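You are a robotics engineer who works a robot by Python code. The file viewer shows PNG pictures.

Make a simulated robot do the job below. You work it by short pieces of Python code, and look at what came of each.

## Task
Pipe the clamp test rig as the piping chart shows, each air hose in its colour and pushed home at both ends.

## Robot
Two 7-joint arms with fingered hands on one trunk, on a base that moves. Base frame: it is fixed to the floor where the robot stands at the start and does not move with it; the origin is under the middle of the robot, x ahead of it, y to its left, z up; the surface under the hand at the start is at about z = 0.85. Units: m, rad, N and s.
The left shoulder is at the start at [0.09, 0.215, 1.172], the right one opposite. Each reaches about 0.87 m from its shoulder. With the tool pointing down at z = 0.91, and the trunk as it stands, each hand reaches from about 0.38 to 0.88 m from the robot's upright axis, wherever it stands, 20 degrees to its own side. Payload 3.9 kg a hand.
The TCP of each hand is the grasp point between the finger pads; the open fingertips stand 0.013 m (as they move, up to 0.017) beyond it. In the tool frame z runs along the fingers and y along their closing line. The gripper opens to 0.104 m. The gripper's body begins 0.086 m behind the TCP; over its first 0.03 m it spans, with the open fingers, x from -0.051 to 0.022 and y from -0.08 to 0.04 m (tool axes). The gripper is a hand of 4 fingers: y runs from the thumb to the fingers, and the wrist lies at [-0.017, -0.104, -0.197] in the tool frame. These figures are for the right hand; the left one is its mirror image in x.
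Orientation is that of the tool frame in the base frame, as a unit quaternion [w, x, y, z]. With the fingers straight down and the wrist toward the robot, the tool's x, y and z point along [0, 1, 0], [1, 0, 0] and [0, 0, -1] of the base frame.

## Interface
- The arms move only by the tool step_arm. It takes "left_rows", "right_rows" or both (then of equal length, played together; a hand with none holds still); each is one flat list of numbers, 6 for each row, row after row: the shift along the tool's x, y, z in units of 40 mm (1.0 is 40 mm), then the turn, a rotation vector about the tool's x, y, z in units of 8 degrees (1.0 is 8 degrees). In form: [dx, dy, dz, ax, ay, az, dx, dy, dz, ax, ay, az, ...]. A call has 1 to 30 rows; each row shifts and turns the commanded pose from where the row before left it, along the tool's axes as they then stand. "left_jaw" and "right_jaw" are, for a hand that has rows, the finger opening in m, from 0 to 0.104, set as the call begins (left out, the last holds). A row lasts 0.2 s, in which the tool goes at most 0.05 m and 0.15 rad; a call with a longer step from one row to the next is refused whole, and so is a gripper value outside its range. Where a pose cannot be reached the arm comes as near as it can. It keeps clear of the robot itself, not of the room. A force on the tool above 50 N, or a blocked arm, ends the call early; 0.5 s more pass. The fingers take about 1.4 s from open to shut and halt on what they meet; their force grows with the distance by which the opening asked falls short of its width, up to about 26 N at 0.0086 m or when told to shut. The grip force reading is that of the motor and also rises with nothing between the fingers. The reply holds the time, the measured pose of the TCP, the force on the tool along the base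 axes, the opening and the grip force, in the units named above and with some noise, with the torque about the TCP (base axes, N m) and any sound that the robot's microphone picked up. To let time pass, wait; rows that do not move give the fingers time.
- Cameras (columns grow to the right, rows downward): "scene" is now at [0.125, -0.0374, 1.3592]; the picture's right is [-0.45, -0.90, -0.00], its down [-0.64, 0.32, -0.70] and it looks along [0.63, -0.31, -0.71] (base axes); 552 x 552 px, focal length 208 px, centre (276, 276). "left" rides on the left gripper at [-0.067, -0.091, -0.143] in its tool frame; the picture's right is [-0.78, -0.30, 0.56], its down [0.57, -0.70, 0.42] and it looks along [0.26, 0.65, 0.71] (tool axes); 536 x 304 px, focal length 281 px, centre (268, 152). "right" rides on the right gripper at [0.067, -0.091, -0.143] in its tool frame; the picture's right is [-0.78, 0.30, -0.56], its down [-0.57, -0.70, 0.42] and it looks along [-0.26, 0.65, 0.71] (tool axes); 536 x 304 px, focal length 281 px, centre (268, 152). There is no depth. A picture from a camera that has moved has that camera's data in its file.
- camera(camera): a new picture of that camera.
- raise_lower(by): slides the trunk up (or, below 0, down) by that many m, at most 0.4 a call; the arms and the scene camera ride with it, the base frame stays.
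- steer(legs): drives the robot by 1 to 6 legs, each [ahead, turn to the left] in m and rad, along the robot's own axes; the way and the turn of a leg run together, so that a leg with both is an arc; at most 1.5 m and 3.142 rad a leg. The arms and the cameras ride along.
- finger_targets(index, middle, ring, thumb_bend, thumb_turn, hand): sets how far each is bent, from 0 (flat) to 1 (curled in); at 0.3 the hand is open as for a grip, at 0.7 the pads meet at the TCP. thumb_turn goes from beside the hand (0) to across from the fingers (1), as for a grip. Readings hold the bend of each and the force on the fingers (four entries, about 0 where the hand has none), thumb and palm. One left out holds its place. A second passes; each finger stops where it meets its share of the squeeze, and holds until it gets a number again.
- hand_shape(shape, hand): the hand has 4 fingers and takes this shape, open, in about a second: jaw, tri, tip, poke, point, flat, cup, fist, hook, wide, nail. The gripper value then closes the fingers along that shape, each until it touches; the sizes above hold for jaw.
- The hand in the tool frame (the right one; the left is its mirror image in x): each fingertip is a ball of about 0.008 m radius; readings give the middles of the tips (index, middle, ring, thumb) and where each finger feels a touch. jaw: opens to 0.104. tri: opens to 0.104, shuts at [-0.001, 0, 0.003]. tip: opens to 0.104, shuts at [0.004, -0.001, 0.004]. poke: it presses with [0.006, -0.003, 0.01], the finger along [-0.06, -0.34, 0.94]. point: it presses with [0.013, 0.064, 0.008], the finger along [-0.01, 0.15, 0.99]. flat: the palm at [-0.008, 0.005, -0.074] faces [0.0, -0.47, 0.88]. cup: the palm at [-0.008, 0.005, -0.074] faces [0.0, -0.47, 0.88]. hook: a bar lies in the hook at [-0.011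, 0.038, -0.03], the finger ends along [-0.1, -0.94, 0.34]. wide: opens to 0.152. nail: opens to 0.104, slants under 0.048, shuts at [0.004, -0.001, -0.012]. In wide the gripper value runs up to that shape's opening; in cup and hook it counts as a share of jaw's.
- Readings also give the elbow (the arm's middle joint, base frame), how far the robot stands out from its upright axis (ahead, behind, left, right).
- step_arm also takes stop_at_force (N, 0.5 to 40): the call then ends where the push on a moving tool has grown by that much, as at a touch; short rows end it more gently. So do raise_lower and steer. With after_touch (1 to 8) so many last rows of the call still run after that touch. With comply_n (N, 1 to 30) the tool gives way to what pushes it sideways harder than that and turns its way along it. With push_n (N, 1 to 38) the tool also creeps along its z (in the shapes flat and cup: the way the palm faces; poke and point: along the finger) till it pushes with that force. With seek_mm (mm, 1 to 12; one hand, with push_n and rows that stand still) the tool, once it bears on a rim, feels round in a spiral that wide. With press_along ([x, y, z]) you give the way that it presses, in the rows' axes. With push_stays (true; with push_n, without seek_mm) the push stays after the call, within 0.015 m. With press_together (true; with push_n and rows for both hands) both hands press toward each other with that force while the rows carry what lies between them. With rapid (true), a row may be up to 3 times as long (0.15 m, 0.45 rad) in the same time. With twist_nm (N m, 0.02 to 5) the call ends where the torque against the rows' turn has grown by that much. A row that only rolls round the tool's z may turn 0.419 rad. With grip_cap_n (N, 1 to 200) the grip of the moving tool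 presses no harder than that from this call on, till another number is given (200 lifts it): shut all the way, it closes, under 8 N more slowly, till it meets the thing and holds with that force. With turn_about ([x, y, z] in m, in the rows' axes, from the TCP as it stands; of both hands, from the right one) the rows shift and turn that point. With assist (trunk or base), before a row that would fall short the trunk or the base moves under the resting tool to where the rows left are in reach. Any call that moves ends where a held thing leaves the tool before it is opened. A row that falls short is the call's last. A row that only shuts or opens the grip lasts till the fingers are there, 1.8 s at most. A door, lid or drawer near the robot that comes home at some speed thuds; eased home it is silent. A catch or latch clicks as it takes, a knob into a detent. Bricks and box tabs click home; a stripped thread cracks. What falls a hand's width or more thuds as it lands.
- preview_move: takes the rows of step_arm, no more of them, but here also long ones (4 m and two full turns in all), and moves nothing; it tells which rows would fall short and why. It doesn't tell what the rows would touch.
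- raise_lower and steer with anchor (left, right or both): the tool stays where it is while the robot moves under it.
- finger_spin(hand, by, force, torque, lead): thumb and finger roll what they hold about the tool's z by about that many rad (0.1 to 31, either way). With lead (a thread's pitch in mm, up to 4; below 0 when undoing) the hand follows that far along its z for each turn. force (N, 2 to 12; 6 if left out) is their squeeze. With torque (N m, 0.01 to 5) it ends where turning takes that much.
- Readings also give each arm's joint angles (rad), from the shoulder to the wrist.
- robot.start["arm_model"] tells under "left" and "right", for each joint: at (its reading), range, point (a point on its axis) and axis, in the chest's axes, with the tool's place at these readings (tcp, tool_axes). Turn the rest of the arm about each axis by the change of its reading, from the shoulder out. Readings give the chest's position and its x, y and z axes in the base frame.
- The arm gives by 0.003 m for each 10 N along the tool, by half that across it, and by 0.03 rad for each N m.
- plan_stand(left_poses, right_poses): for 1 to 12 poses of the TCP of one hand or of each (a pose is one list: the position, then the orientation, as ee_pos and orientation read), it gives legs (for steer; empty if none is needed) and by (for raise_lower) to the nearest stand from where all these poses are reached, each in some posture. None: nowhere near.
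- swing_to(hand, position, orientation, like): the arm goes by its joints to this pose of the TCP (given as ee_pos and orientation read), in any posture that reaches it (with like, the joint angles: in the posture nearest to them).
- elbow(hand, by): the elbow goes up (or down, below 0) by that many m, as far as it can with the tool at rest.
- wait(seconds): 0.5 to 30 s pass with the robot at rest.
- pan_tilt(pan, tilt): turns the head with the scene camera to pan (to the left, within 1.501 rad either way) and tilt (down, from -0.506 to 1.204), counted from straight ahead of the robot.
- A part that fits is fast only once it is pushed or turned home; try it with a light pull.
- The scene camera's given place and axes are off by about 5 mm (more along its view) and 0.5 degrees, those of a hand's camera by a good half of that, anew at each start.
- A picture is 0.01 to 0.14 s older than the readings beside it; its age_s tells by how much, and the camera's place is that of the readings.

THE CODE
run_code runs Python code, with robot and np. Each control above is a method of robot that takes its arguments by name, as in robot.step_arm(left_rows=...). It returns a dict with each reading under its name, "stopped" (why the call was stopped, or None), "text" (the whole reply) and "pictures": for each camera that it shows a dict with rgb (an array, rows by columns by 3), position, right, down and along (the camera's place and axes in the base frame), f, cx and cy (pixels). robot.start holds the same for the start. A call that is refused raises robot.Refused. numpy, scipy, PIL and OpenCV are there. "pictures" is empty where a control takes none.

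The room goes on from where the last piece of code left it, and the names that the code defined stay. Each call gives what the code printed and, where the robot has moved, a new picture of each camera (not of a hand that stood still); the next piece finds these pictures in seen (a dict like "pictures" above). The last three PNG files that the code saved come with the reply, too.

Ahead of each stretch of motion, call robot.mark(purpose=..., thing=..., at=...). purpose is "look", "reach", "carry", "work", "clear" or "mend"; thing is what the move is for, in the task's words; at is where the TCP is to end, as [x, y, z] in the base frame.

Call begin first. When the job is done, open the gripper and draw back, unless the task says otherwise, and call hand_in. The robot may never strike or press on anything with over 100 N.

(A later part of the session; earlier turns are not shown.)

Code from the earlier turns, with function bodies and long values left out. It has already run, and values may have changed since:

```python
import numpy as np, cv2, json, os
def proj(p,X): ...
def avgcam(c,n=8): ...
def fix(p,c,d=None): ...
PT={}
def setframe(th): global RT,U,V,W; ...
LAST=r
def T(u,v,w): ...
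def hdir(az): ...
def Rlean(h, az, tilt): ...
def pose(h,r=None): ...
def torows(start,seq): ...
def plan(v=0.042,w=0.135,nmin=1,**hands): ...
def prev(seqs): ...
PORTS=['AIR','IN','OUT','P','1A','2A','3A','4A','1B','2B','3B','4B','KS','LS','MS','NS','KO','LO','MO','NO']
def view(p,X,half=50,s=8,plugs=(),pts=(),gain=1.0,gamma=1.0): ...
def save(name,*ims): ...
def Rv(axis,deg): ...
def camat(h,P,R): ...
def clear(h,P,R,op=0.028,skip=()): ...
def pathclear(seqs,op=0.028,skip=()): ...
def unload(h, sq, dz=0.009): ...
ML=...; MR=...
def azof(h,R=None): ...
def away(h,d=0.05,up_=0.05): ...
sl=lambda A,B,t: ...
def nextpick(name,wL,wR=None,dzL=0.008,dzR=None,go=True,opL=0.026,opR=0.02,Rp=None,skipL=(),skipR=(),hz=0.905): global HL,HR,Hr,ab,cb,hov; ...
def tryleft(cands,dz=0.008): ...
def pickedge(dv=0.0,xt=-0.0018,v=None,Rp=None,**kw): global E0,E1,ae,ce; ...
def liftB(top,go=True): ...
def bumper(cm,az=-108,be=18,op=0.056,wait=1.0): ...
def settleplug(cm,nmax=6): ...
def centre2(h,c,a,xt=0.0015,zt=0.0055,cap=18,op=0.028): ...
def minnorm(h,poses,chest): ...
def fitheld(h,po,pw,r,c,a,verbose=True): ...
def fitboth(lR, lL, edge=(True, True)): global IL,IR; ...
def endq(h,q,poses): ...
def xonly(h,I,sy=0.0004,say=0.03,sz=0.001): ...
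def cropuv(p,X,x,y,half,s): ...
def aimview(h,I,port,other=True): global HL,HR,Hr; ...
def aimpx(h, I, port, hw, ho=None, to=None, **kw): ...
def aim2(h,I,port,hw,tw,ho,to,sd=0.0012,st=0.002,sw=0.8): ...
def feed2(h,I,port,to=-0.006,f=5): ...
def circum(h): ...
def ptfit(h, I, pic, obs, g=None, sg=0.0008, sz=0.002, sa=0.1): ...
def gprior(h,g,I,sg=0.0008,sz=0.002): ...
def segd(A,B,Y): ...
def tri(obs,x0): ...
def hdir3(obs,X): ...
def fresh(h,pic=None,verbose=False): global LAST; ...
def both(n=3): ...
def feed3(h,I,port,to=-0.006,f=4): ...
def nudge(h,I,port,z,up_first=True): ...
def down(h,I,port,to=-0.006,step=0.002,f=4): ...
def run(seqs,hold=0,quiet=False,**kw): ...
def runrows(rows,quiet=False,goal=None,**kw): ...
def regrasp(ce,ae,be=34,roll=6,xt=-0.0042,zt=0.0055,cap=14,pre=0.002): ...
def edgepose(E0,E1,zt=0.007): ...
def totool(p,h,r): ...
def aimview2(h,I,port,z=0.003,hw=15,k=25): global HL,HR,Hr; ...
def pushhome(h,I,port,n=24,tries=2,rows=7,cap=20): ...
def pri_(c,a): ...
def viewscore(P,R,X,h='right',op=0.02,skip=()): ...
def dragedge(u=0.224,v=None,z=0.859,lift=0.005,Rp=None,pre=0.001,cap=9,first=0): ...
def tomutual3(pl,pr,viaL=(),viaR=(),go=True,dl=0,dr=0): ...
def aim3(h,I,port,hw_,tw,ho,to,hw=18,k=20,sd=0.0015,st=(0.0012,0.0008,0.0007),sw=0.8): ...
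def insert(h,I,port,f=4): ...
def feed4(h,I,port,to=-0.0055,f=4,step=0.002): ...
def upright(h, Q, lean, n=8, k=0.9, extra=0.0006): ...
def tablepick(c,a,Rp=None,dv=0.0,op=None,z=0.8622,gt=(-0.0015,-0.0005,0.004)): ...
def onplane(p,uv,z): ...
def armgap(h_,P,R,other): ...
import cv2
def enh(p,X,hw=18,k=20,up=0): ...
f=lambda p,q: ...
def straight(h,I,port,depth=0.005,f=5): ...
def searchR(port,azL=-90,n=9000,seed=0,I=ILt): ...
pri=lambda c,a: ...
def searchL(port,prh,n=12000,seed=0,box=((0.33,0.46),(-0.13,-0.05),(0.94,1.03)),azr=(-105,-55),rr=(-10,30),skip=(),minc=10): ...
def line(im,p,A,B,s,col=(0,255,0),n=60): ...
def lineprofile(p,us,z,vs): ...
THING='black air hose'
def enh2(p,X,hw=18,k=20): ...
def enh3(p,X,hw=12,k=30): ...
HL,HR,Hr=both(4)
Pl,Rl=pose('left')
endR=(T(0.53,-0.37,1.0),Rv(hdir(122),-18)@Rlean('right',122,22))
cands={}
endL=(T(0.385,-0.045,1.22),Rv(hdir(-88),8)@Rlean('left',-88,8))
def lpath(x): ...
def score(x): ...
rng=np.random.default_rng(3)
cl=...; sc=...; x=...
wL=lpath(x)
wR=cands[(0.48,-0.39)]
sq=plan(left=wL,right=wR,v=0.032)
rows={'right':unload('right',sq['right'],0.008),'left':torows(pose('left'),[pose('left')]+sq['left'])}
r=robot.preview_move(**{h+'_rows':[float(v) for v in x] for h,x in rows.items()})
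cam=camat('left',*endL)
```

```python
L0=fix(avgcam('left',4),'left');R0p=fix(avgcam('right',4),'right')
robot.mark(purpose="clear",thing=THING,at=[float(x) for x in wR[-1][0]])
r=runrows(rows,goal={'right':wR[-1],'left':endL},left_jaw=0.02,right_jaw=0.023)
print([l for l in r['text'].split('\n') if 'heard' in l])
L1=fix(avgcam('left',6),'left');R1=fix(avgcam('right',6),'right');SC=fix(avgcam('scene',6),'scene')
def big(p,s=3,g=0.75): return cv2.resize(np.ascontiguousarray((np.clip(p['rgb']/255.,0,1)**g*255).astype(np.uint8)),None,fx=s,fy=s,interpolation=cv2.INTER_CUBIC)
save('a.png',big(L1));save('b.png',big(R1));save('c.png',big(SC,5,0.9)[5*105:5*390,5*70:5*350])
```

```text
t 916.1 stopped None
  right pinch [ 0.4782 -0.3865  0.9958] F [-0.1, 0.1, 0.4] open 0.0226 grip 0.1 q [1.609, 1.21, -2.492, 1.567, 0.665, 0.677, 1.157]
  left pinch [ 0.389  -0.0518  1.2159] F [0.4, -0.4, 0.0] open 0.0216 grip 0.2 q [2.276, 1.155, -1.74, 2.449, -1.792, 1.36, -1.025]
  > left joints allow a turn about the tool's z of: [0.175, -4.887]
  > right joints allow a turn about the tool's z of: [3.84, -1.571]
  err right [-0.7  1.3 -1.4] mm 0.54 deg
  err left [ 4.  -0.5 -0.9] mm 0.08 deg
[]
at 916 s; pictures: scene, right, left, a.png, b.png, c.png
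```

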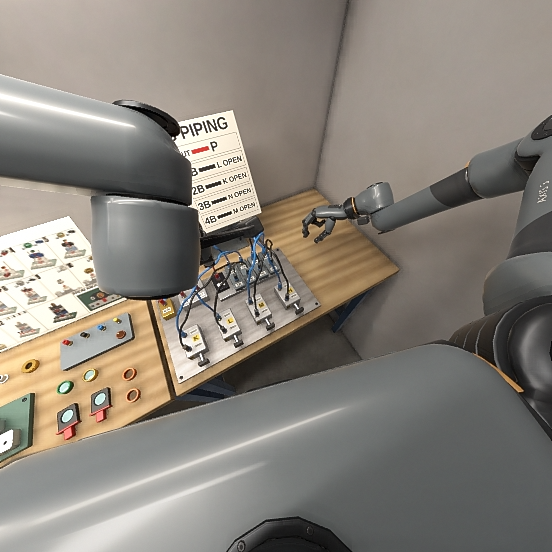

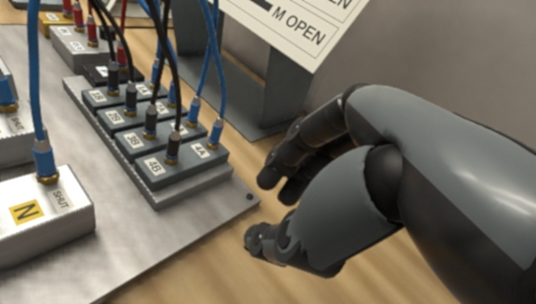

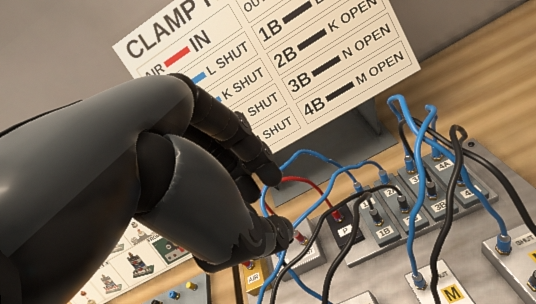

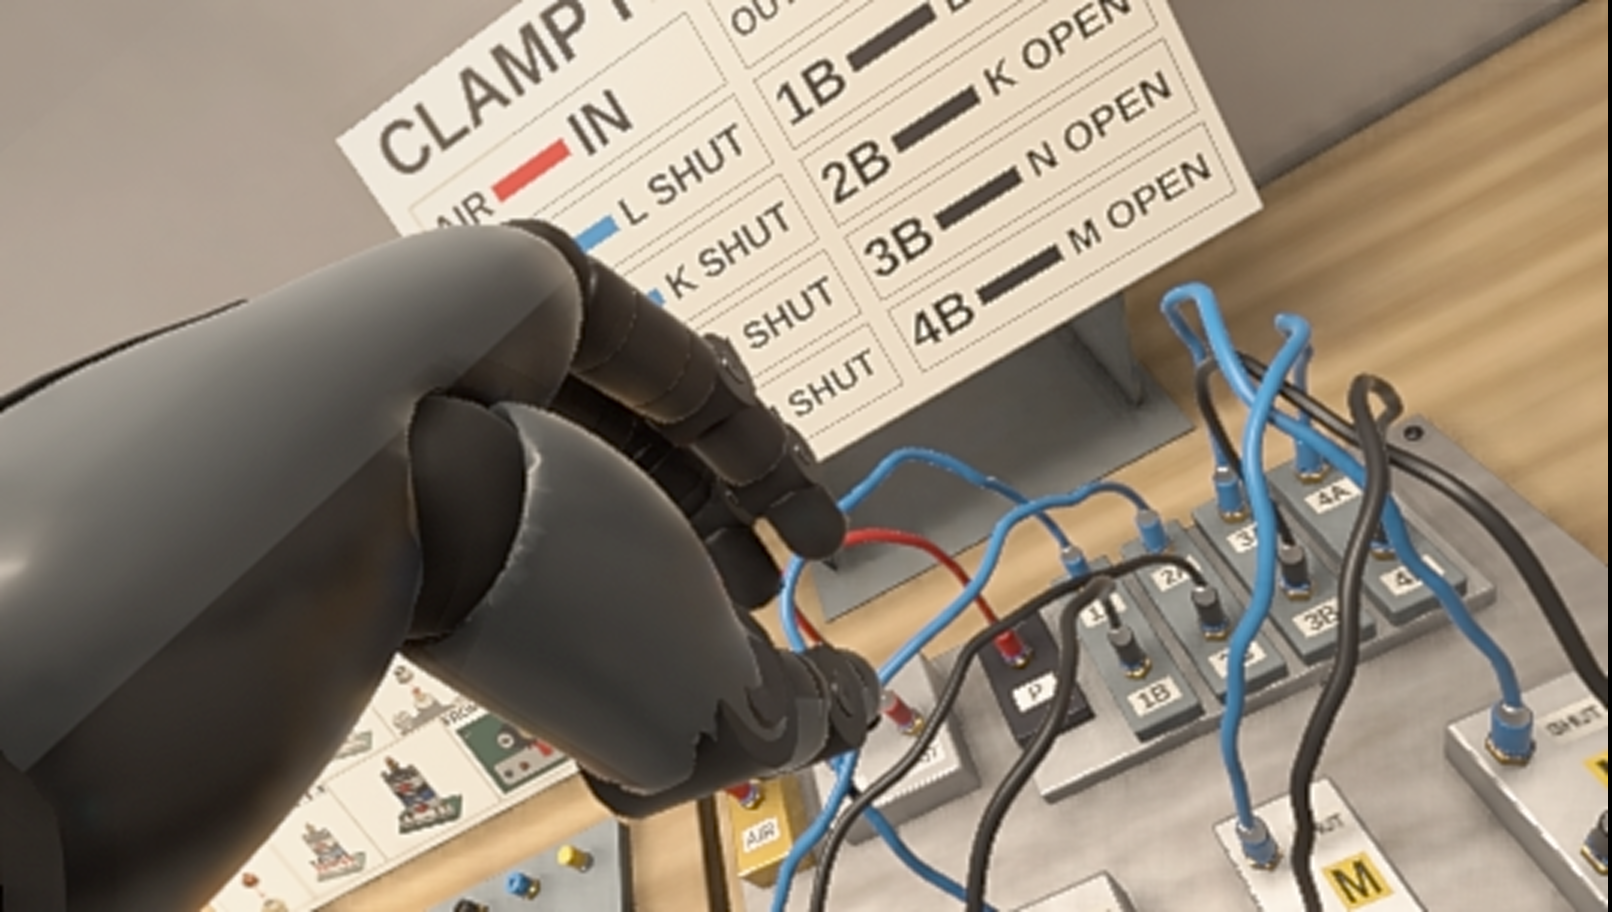

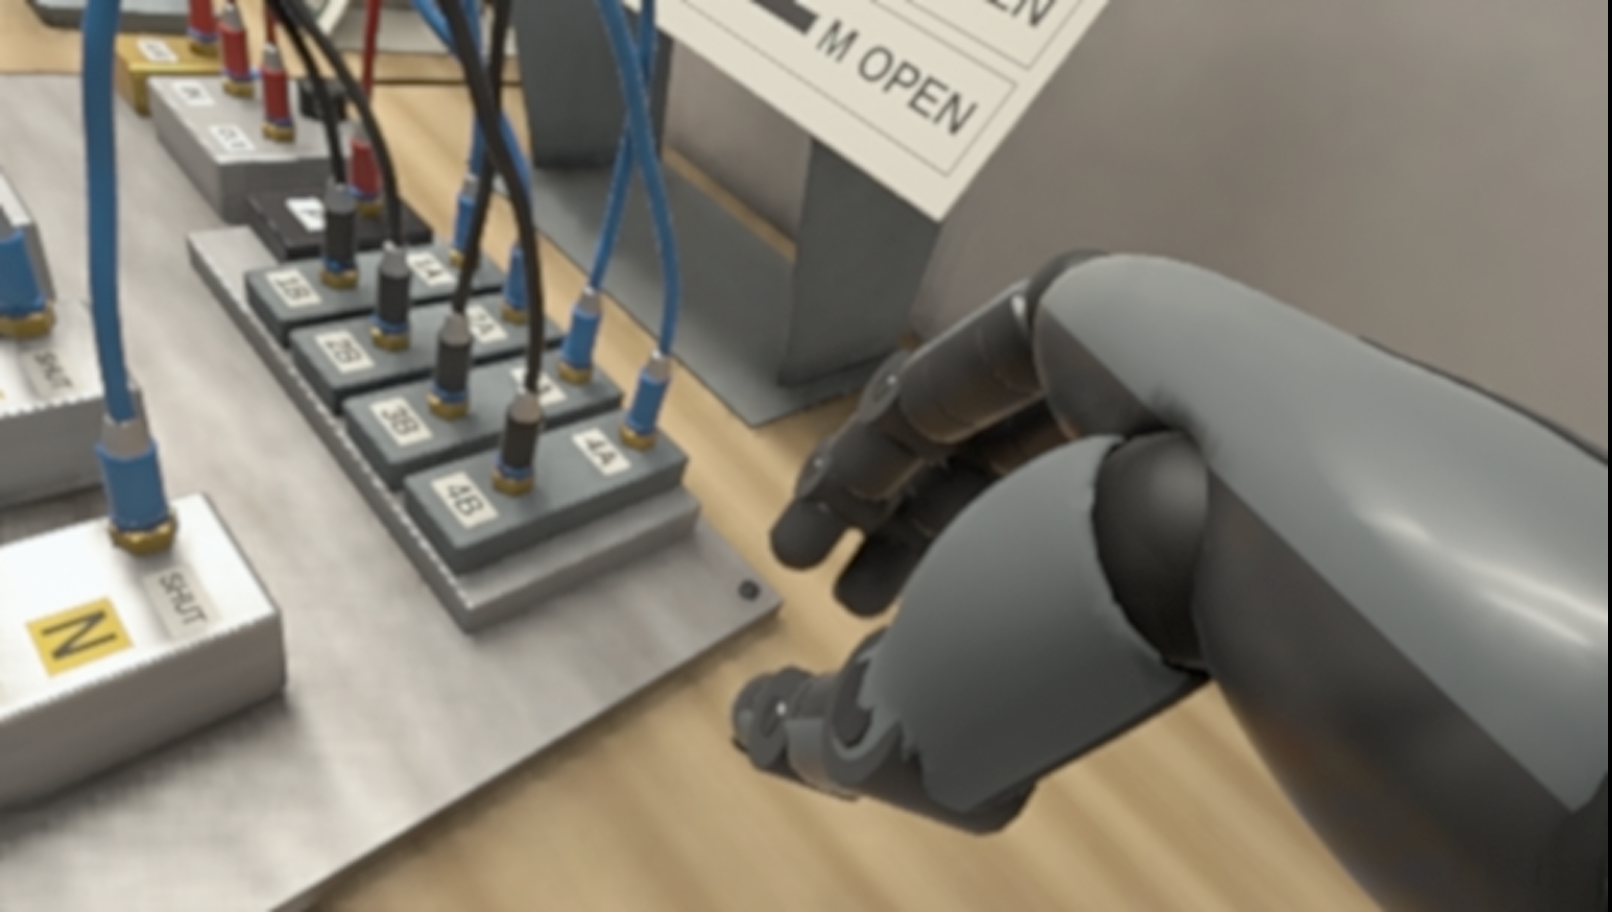

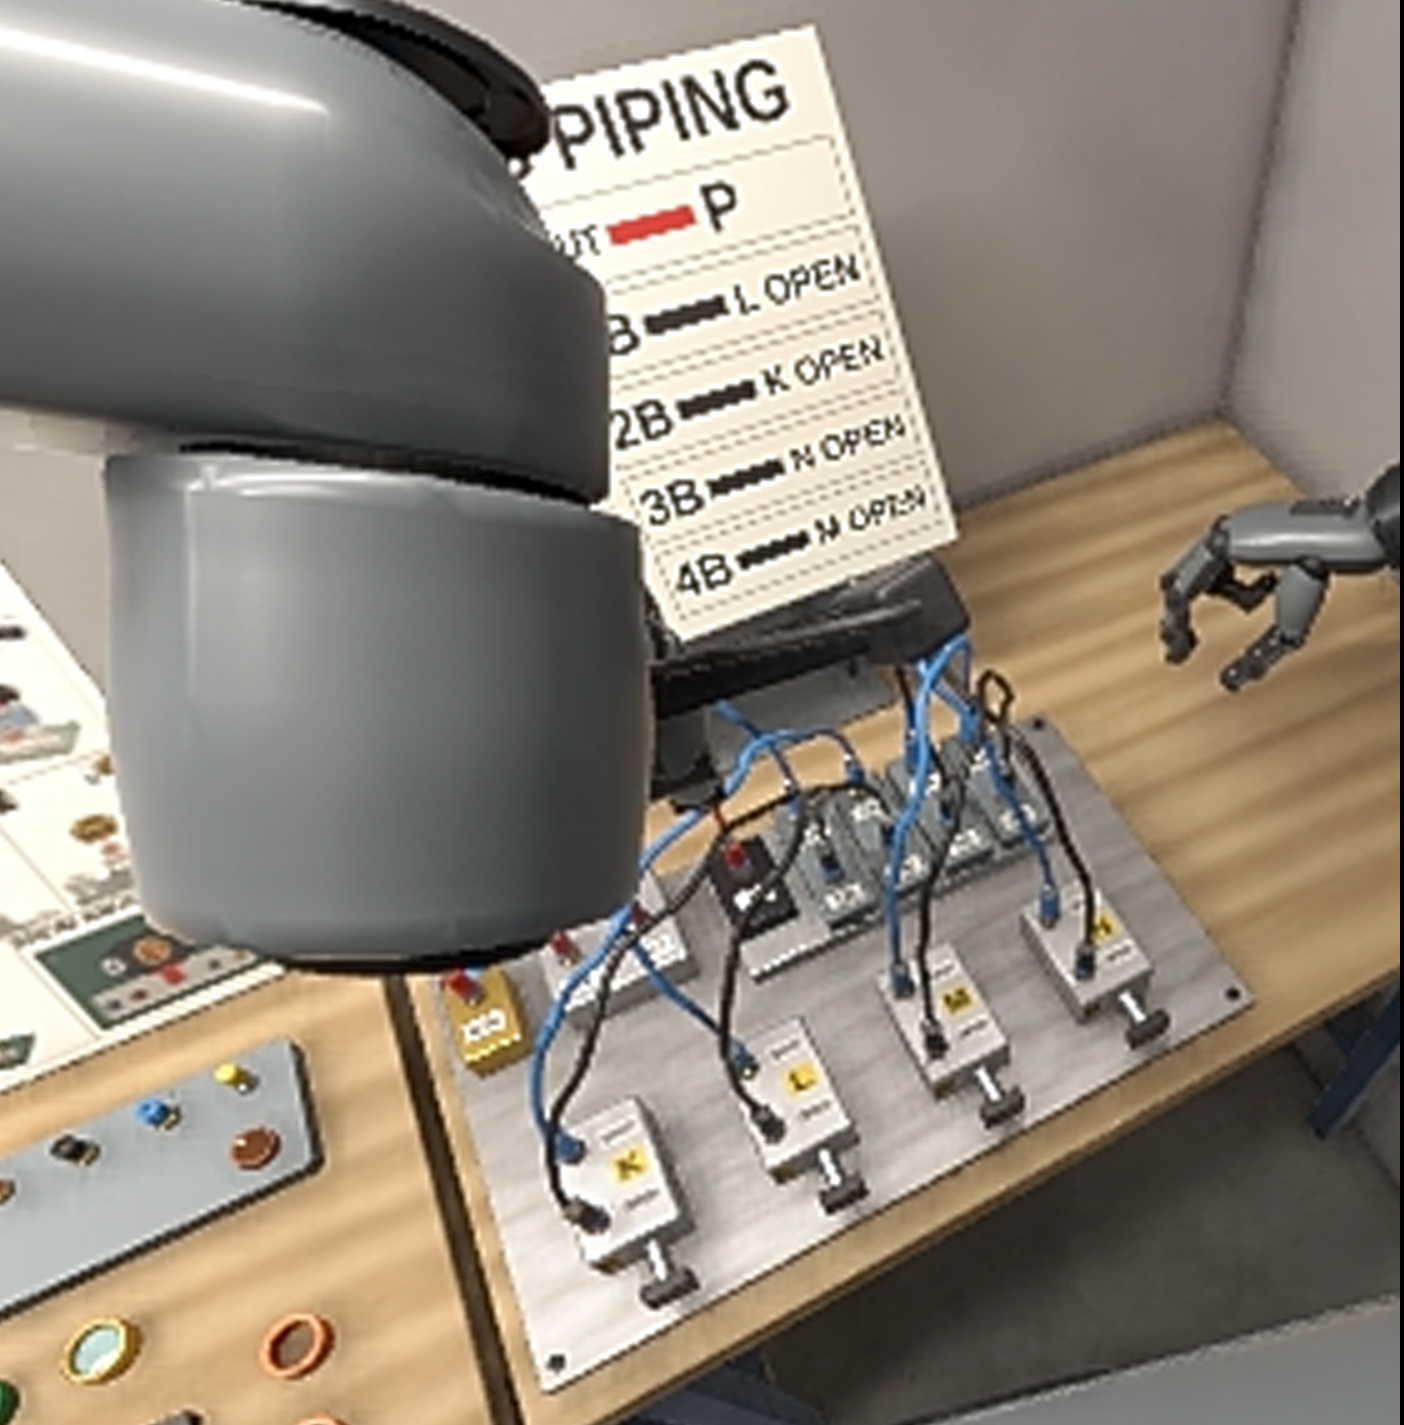

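```python
def tile(p,n,half=None):
    X=PT[n]+0.01*W;dist=(X-p['position'])@p['along'];hw=int(np.clip(0.028*p['f']/dist,10,60));im=view(p,X,hw,8,gamma=0.65);im=cv2.resize(im,(260,260),interpolation=cv2.INTER_AREA)
    cv2.putText(im,n,(4,250),0,0.9,(0,255,255),2);return im
ts=[tile(R1,n) for n in('IN','OUT','P','1A','2A','3A','4A','1B','2B','3B','4B','NS')]
save('a.png',np.vstack([np.hstack(ts[:6]),np.hstack(ts[6:])]))
ts=[tile(L0,'MS'),tile(L0,'MO'),tile(L0,'LS'),tile(R1,'AIR'),tile(HL if False else ML,'NO'),tile(MR,'NO'),tile(ML,'LO'),tile(MR,'LO'),tile(ML,'KS'),tile(SC,'KS'),tile(SC,'KO'),tile(SC,'LO')]
save('b.png',np.vstack([np.hstack(ts[:6]),np.hstack(ts[6:])]))
```

```text
at 916 s; pictures: a.png, b.png
```

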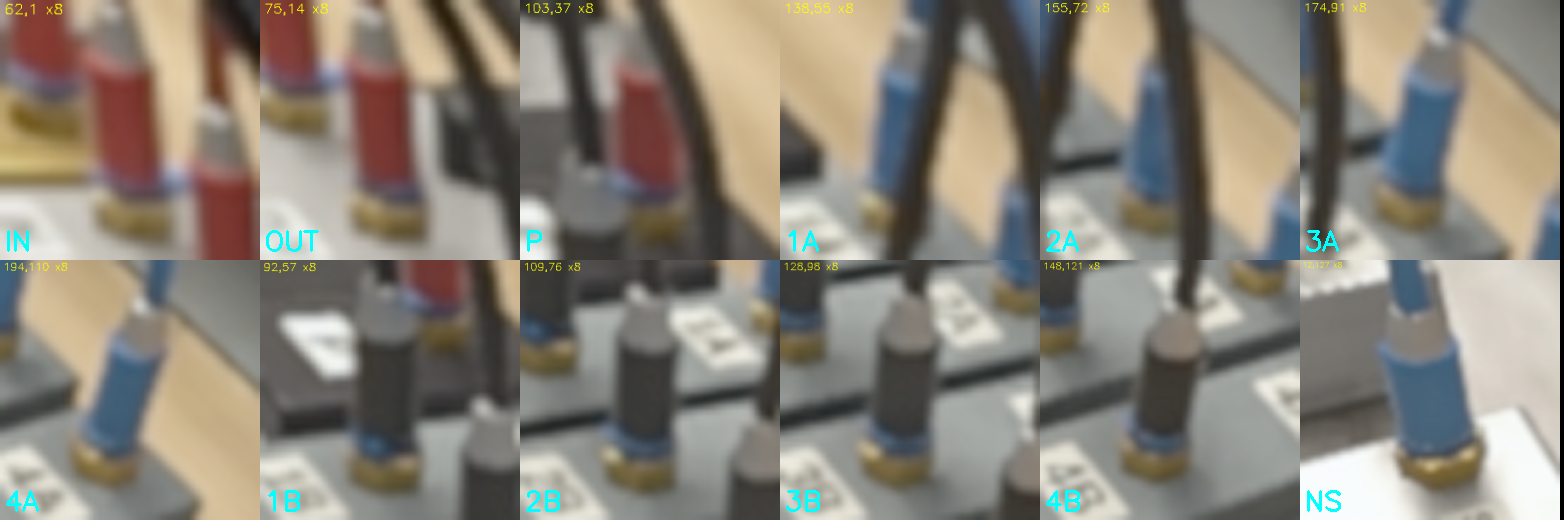

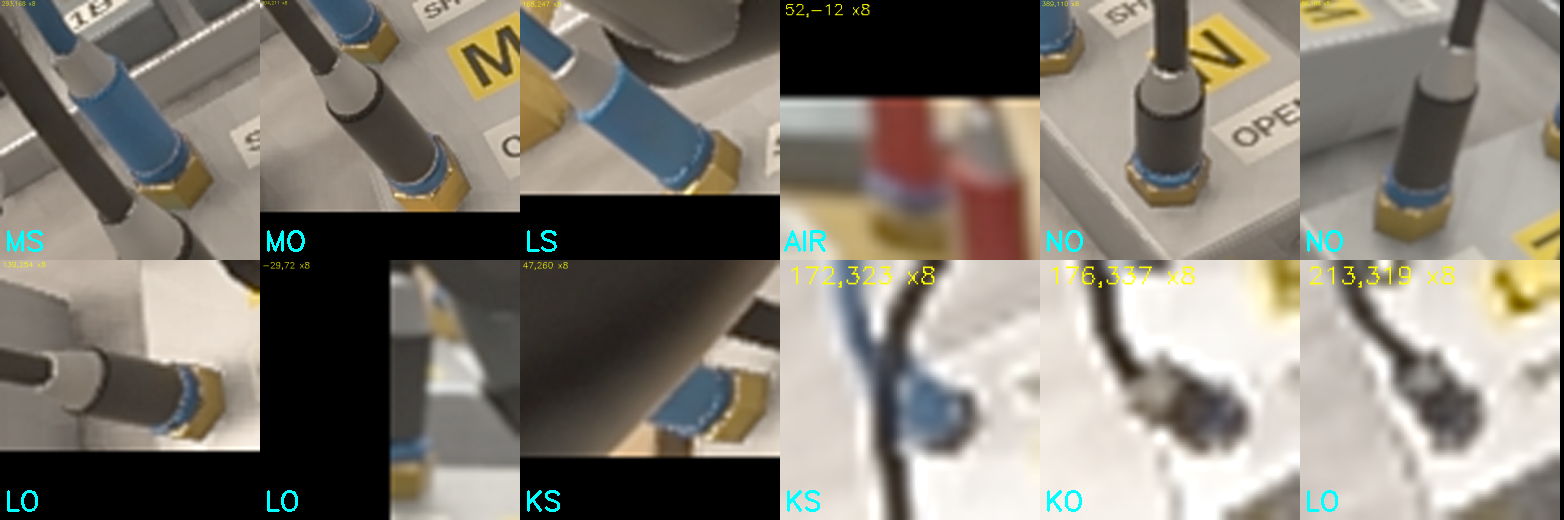

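```python
Pl,Rl=pose('left');Pr,Rr=pose('right')
gl=(Pl+T(0.02,-0.04,0.05),Rl);gr=(Pr+T(0.0,-0.03,0.06),Rr)
sq=plan(left=[gl],right=[gr],v=0.016,nmin=6)
pathclear(sq,0.09);r=prev(sq)
if 'every row' in r['text']:
    robot.mark(purpose="clear",thing='clamp test rig',at=[float(x) for x in gr[0]])
    r=run(sq,left_jaw=0.09,right_jaw=0.09)
    print([l for l in r['text'].split('\n') if 'heard' in l])
    SC=fix(avgcam('scene',4),'scene');save('a.png',big(SC,5,0.9)[5*190:5*390,5*130:5*350])
```

```text
clearance left [((99, '1B-LO', 'middle'), 0), ((105, '1B-LO', 'middle'), 1), ((115, '1B-LO', 'middle'), 2)]
 clearance right [((93, 'wallR', 'wrist'), 6), ((95, 'wallR', 'wrist'), 5), ((99, 'wallR', 'wrist'), 4)]
7 rows: every row is in reach
left fingertips at the last pose, as now bent (base frame): [[0.437, 0.021, 1.268], [0.431, 0.038, 1.264], [0.393, 0.055, 1.316], [0.399, 0.017, 1.262]]
right fingertips at the last pose, as now bent (base frame): [[0.58, -0.259, 1.062], [0.595, -0.272, 1.055], [0.596, -0.324, 1.096], [0.559, -0.293, 1.052]]
t 918.0 stopped None
  left pinch [ 0.4098 -0.092   1.2636] F [-0.3, -0.1, 0.6] open 0.0894 grip 0.0 q [2.318, 1.089, -1.691, 2.253, -1.679, 1.368, -1.164]
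  right pinch [ 0.478  -0.4159  1.0574] F [0.7, 0.2, -0.3] open 0.0895 grip 0.1 q [1.578, 1.379, -2.309, 1.511, 0.279, 0.749, 1.477]
  > left joints allow a turn about the tool's z of: [1.222, -4.887]
  > right joints allow a turn about the tool's z of: [0.698, -1.571]
  err left [-1.2 -0.5 -2.5] mm 0.09 deg
  err right [ 1.2 -0.4  0.4] mm 0.11 deg
[]
at 918 s; pictures: scene, right, left, a.png
```

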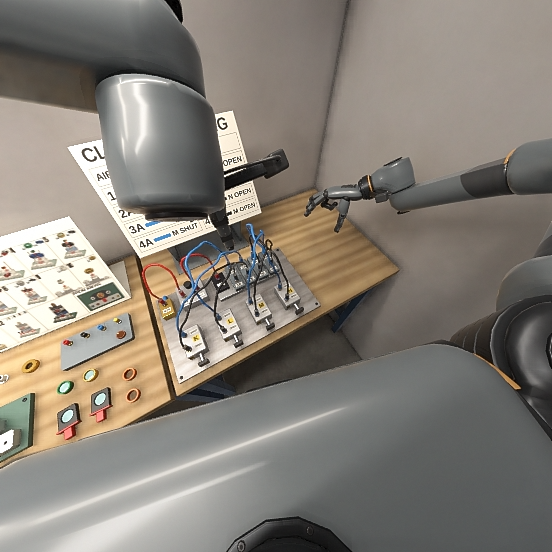

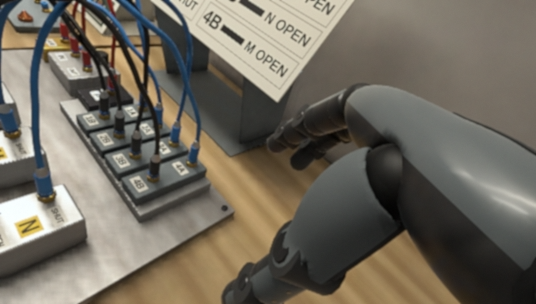

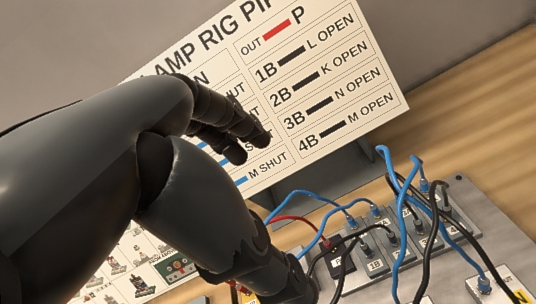

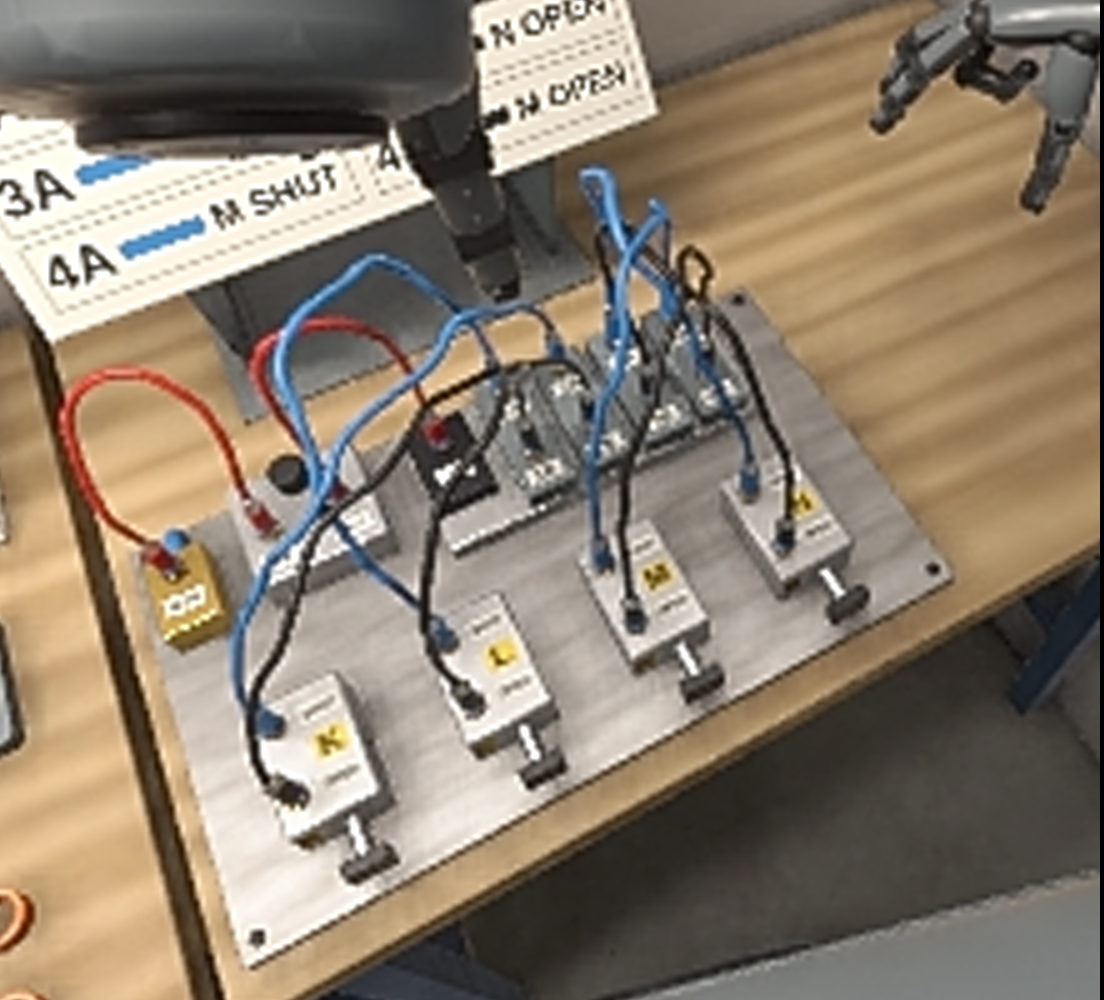

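Request:
hand_in()

```text
Handed in.
```

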